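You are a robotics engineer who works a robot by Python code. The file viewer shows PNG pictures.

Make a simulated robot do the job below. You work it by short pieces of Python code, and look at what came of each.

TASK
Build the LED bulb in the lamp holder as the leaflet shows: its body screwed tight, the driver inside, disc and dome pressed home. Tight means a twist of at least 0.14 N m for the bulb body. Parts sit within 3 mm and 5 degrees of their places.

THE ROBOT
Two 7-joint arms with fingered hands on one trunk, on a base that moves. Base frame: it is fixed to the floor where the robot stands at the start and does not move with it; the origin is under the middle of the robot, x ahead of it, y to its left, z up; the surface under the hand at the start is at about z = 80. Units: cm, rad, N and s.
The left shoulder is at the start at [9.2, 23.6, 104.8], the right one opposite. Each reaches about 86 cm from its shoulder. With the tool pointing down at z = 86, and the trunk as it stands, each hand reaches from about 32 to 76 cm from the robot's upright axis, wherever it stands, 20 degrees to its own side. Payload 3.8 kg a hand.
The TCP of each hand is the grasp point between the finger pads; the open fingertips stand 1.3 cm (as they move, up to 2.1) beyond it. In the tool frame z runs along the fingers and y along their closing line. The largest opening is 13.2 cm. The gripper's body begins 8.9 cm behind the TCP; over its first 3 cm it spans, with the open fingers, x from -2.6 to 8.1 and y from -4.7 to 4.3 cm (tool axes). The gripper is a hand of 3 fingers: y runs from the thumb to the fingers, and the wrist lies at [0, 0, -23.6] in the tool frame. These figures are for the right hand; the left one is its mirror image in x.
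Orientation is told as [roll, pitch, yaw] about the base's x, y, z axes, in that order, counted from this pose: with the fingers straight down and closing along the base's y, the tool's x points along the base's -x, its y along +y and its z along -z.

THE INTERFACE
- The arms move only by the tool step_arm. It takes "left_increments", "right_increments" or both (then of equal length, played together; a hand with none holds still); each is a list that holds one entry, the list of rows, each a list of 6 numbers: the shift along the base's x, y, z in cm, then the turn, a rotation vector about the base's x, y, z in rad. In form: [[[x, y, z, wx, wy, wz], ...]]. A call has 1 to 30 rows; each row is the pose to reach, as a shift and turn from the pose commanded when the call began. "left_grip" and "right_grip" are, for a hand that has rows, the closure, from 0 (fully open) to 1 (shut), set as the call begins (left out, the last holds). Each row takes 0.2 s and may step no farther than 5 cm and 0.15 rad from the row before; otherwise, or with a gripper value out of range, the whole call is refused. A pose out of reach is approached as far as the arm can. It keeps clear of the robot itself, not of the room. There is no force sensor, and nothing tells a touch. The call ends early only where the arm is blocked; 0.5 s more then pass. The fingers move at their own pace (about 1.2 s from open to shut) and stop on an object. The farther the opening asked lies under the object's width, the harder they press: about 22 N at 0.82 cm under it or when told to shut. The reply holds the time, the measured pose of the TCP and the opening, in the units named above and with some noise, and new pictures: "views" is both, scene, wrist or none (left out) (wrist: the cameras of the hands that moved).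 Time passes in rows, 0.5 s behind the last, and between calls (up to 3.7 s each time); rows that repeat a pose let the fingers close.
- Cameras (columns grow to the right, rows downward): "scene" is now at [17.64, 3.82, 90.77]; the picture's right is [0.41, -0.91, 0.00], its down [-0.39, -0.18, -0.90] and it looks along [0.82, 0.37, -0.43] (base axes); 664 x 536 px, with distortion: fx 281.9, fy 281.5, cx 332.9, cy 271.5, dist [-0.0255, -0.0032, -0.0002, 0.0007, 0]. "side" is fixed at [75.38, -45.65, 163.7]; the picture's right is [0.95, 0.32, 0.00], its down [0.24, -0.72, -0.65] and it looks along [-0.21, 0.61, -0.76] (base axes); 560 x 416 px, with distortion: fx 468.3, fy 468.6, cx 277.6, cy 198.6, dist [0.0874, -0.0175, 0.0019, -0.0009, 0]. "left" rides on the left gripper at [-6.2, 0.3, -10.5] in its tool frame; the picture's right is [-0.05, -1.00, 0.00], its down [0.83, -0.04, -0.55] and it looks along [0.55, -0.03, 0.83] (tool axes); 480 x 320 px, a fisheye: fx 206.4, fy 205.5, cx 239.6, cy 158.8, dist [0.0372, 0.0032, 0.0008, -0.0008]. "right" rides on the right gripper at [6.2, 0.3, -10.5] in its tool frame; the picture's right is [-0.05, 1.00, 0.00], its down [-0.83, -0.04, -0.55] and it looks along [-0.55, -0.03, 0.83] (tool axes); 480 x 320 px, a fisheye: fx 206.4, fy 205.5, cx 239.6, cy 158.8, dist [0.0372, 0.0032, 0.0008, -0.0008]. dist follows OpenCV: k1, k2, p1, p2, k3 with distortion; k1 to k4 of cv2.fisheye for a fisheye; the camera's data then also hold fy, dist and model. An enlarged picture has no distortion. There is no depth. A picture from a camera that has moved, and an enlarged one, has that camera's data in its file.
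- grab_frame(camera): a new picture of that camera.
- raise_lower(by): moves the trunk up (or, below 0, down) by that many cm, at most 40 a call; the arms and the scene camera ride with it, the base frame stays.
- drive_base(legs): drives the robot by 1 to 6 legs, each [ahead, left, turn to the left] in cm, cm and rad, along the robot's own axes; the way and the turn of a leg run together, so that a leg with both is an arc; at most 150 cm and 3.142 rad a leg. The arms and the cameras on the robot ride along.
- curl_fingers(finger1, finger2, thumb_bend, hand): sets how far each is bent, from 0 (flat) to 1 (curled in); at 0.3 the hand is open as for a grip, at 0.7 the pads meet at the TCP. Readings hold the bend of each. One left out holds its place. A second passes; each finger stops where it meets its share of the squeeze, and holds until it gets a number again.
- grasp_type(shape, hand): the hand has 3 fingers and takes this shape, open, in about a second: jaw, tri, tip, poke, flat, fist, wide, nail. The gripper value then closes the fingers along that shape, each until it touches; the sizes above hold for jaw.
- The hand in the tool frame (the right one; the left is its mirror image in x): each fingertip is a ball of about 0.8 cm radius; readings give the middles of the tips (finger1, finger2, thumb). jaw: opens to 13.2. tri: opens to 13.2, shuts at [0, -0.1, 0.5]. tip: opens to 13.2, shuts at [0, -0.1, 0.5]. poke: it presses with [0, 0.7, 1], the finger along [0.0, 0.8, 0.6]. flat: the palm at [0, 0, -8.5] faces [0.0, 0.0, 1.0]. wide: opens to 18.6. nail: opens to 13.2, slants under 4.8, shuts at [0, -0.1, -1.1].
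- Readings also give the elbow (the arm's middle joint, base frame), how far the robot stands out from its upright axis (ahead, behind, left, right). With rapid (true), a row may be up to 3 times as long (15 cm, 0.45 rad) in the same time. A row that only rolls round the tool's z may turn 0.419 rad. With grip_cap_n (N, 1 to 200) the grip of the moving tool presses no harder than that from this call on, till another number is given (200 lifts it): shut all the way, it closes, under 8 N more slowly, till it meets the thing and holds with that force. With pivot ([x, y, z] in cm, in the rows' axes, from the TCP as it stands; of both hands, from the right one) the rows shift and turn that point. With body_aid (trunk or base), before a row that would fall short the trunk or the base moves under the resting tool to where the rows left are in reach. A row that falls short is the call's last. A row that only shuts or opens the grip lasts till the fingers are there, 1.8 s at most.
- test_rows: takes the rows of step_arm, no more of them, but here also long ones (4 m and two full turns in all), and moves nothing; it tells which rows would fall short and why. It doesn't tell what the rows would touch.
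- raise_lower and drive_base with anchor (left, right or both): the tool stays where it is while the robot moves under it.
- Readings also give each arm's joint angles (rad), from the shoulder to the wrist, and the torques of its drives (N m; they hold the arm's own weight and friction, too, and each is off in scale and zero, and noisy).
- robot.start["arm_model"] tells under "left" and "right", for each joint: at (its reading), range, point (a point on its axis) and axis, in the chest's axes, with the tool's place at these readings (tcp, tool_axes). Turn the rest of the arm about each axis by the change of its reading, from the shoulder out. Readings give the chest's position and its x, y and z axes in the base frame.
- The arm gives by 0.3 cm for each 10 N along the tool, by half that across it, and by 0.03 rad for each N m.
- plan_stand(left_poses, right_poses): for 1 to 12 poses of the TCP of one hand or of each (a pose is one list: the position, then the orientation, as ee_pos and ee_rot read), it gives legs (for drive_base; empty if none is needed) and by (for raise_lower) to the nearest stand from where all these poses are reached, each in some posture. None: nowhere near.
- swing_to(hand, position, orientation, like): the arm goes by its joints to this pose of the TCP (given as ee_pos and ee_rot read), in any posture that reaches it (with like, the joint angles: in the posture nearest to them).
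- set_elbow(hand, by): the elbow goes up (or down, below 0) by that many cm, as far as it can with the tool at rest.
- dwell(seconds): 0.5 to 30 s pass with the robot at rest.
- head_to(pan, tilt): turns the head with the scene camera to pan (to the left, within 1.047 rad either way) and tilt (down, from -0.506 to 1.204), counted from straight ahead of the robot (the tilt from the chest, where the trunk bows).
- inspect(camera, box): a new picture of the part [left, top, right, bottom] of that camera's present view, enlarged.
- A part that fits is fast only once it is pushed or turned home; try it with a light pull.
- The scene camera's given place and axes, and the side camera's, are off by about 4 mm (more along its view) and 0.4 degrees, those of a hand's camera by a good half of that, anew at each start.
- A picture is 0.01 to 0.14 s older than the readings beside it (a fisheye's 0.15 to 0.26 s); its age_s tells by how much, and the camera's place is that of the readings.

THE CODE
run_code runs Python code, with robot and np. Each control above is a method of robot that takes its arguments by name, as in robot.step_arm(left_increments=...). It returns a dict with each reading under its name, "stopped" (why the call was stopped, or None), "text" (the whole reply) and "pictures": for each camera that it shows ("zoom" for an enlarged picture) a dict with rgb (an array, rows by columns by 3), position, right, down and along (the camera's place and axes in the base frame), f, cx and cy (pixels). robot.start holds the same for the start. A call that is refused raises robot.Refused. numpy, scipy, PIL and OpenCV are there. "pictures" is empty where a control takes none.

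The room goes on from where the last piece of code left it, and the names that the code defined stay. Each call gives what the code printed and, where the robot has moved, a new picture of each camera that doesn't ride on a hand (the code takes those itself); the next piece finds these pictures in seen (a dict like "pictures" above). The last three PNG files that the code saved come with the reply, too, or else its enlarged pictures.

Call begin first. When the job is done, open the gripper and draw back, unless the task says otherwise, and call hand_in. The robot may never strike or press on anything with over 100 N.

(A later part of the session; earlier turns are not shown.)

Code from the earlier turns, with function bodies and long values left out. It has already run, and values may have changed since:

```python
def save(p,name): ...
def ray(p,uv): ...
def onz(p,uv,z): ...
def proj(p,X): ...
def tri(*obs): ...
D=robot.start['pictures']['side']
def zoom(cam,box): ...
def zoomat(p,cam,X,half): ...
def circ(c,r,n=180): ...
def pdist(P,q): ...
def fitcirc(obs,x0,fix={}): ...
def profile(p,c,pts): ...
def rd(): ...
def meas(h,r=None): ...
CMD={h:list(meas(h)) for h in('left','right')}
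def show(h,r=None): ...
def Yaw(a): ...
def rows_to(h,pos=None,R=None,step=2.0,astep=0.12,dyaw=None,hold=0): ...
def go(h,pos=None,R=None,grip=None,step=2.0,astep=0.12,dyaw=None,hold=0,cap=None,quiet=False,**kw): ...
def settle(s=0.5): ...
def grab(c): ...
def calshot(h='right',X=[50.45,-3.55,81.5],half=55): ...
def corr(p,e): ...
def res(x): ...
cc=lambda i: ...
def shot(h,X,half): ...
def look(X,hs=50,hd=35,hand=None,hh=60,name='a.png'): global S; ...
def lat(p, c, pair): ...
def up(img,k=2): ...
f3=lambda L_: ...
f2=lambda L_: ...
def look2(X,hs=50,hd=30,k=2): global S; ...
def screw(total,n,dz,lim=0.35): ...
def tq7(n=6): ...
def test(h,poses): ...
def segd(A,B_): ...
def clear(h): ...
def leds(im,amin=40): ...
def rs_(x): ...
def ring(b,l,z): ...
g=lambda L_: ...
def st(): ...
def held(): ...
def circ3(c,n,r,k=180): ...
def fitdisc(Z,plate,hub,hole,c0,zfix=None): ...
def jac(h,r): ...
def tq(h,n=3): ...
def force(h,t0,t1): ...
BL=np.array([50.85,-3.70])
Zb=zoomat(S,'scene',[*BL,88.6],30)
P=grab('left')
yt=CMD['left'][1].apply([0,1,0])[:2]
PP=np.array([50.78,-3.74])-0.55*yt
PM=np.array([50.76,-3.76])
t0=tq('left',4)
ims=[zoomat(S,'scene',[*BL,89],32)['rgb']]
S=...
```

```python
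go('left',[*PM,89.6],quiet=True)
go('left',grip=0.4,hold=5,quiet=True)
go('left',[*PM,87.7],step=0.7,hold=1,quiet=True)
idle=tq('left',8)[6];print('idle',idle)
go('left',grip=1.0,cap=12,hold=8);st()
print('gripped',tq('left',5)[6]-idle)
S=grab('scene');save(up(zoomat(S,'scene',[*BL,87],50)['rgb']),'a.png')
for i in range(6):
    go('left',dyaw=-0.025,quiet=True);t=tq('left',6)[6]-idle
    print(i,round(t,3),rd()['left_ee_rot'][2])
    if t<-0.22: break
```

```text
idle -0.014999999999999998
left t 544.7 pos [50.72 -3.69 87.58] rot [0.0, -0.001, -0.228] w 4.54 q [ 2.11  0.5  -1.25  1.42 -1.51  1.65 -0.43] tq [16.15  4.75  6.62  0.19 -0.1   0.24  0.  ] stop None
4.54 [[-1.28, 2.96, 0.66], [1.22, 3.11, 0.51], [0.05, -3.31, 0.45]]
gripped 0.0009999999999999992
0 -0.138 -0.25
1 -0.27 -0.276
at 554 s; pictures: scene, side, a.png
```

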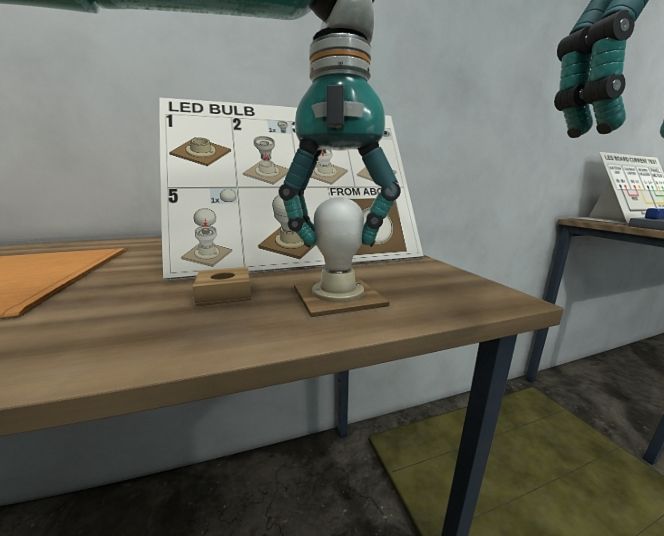

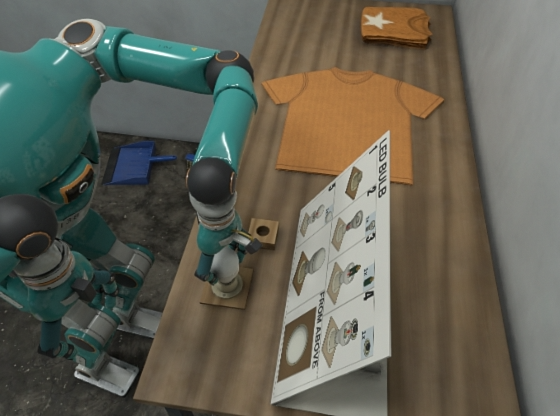

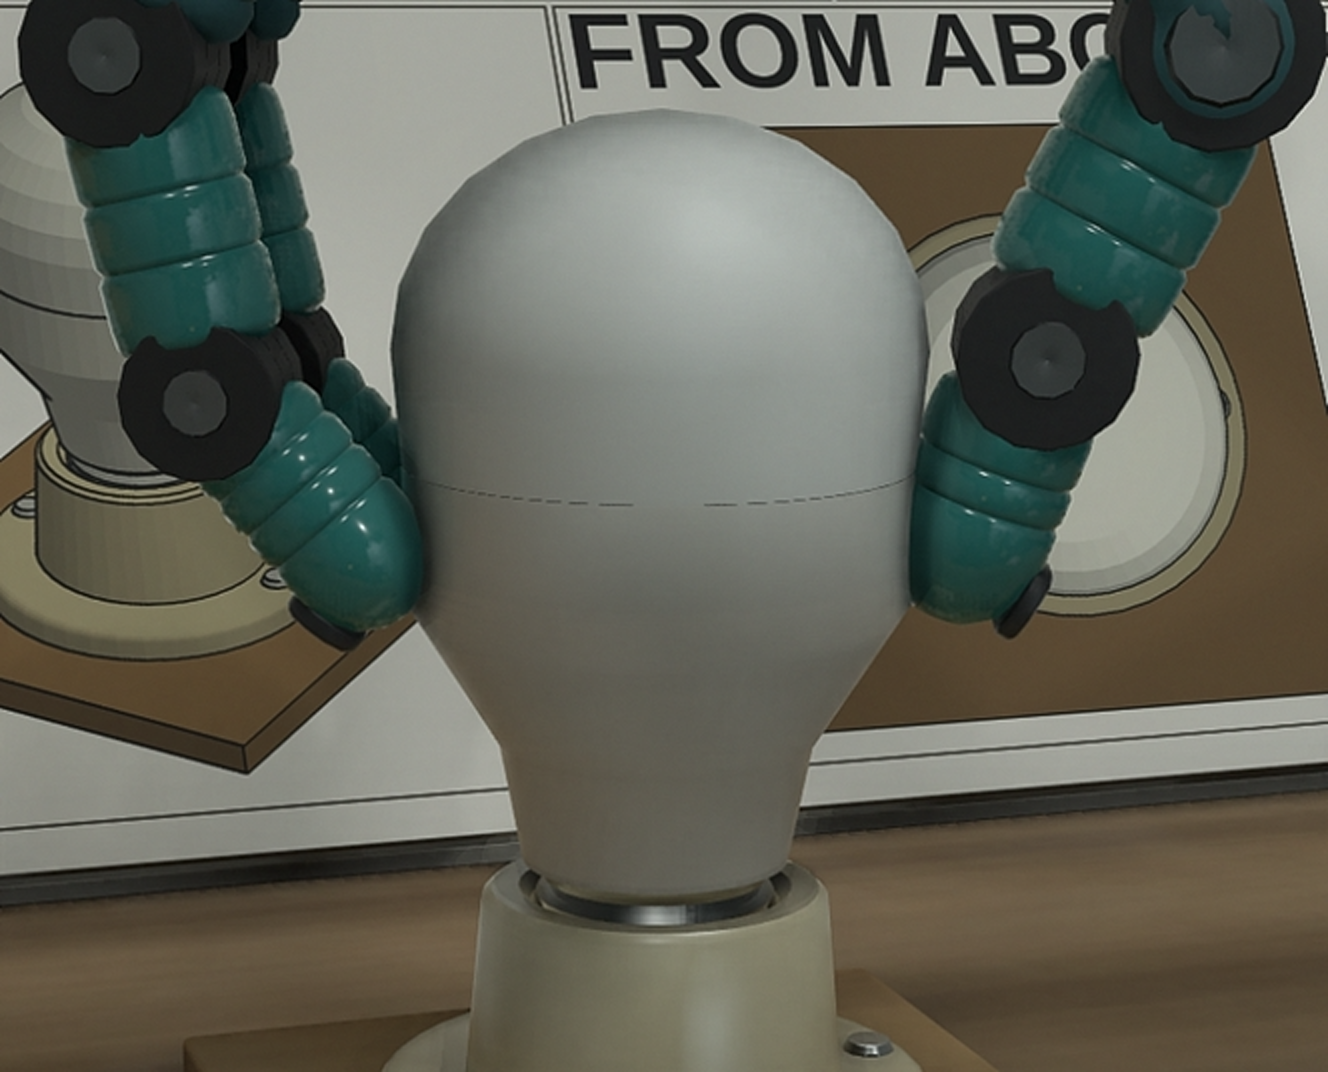

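```python
go('left',grip=0.35,hold=6)
go('left',[*PM,97],step=1.2,quiet=True)
Zc=shot('left',[*BL,88],50)
go('left',[38,28,99],Yaw(0),grip=0.0,step=3,hold=2)
CMD['right']=list(meas('right'));go('right',grip=0.0,hold=4)
settle(3)
S=grab('scene');save(up(zoomat(S,'scene',[*BL,86],65)['rgb']),'a.png')
save(np.hstack([zoomat(D,'side',[*BL,86],40)['rgb'],Zc['rgb'][:414]]),'b.png')
D2=grab('side');save(np.hstack([robot.start['pictures']['side']['rgb'],D2['rgb']]),'c.png')
```

```text
left t 556.9 pos [50.73 -3.66 87.58] rot [0.0, -0.001, -0.284] w 8.46 q [ 2.11  0.5  -1.25  1.42 -1.51  1.65 -0.48] tq [16.2   4.13  6.49  0.38  0.06  0.06  0.  ] stop None
left t 562.4 pos [38.16 28.12 98.98] rot [0.005, 0.001, -0.005] w 13.15 q [ 2.08  1.61 -1.03  2.22 -1.09  1.77 -0.41] tq [ 8.49  1.62  5.18 -2.04 -0.01  0.17  0.03] stop None
right t 564.1 pos [ 39.01 -24.89  98.16] rot [-0.002, 0.0, 0.012] w 13.15 q [ 2.    1.71 -1.02  2.22  2.03 -1.75 -0.51] tq [ 7.91  3.57  4.5  -1.37 -0.09  0.17  0.08] stop None
at 567 s; pictures: scene, side, a.png, b.png, c.png
```

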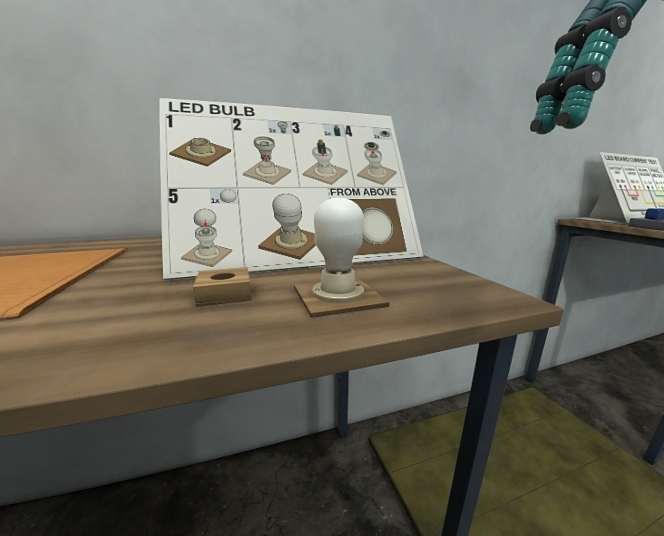

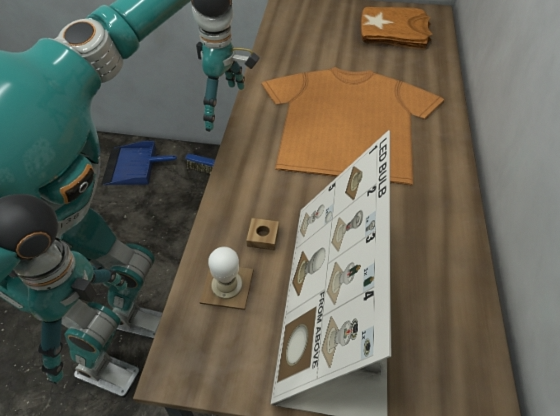

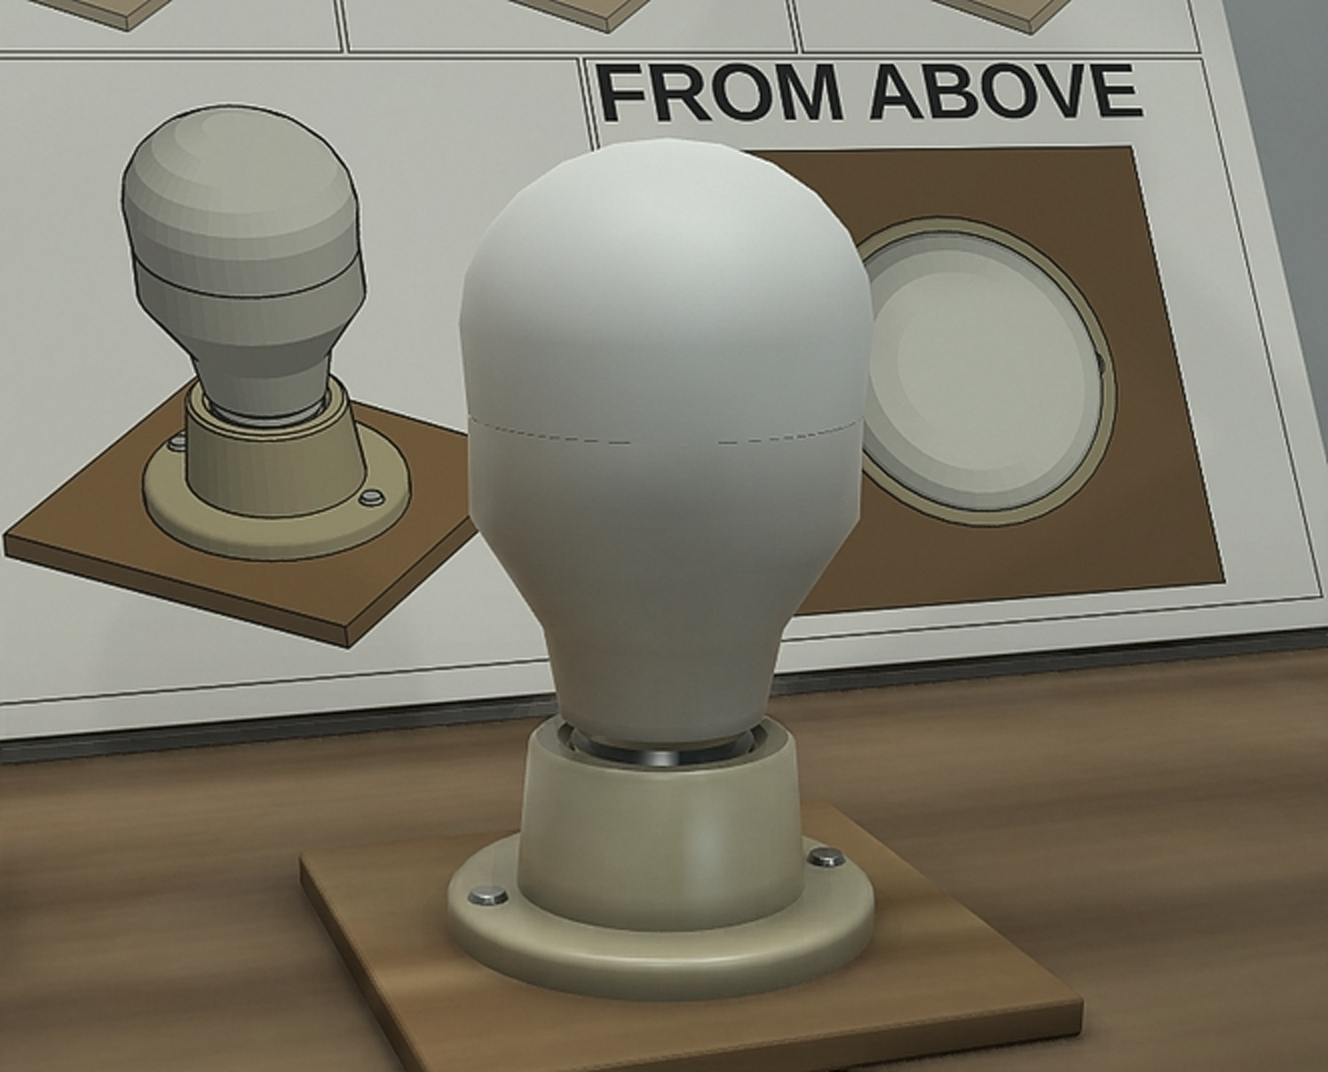

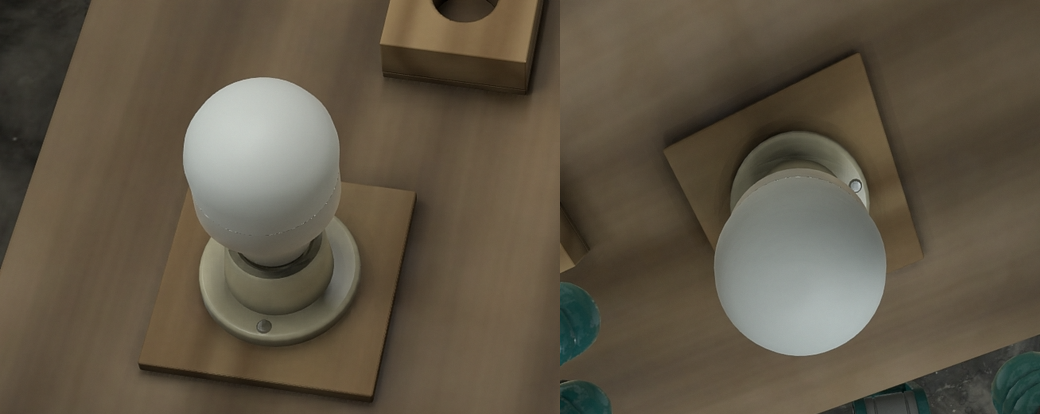

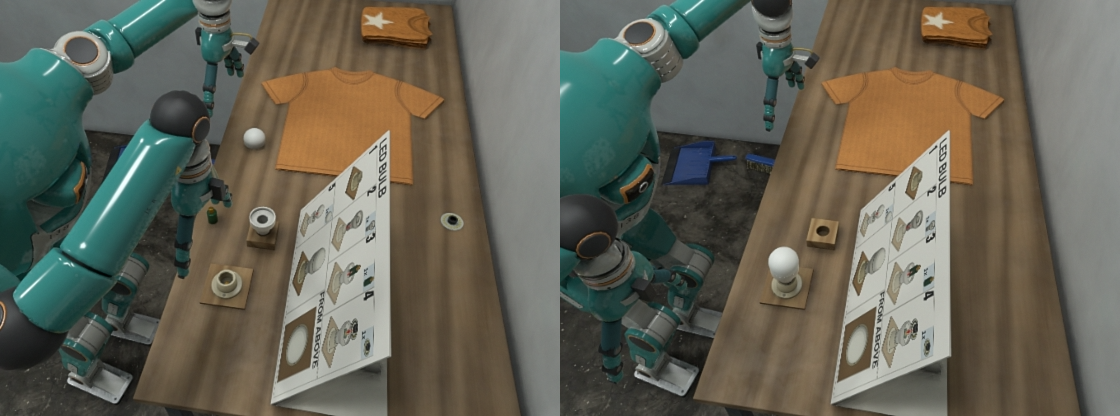

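Request:
hand_in()

```text
Handed in.
```

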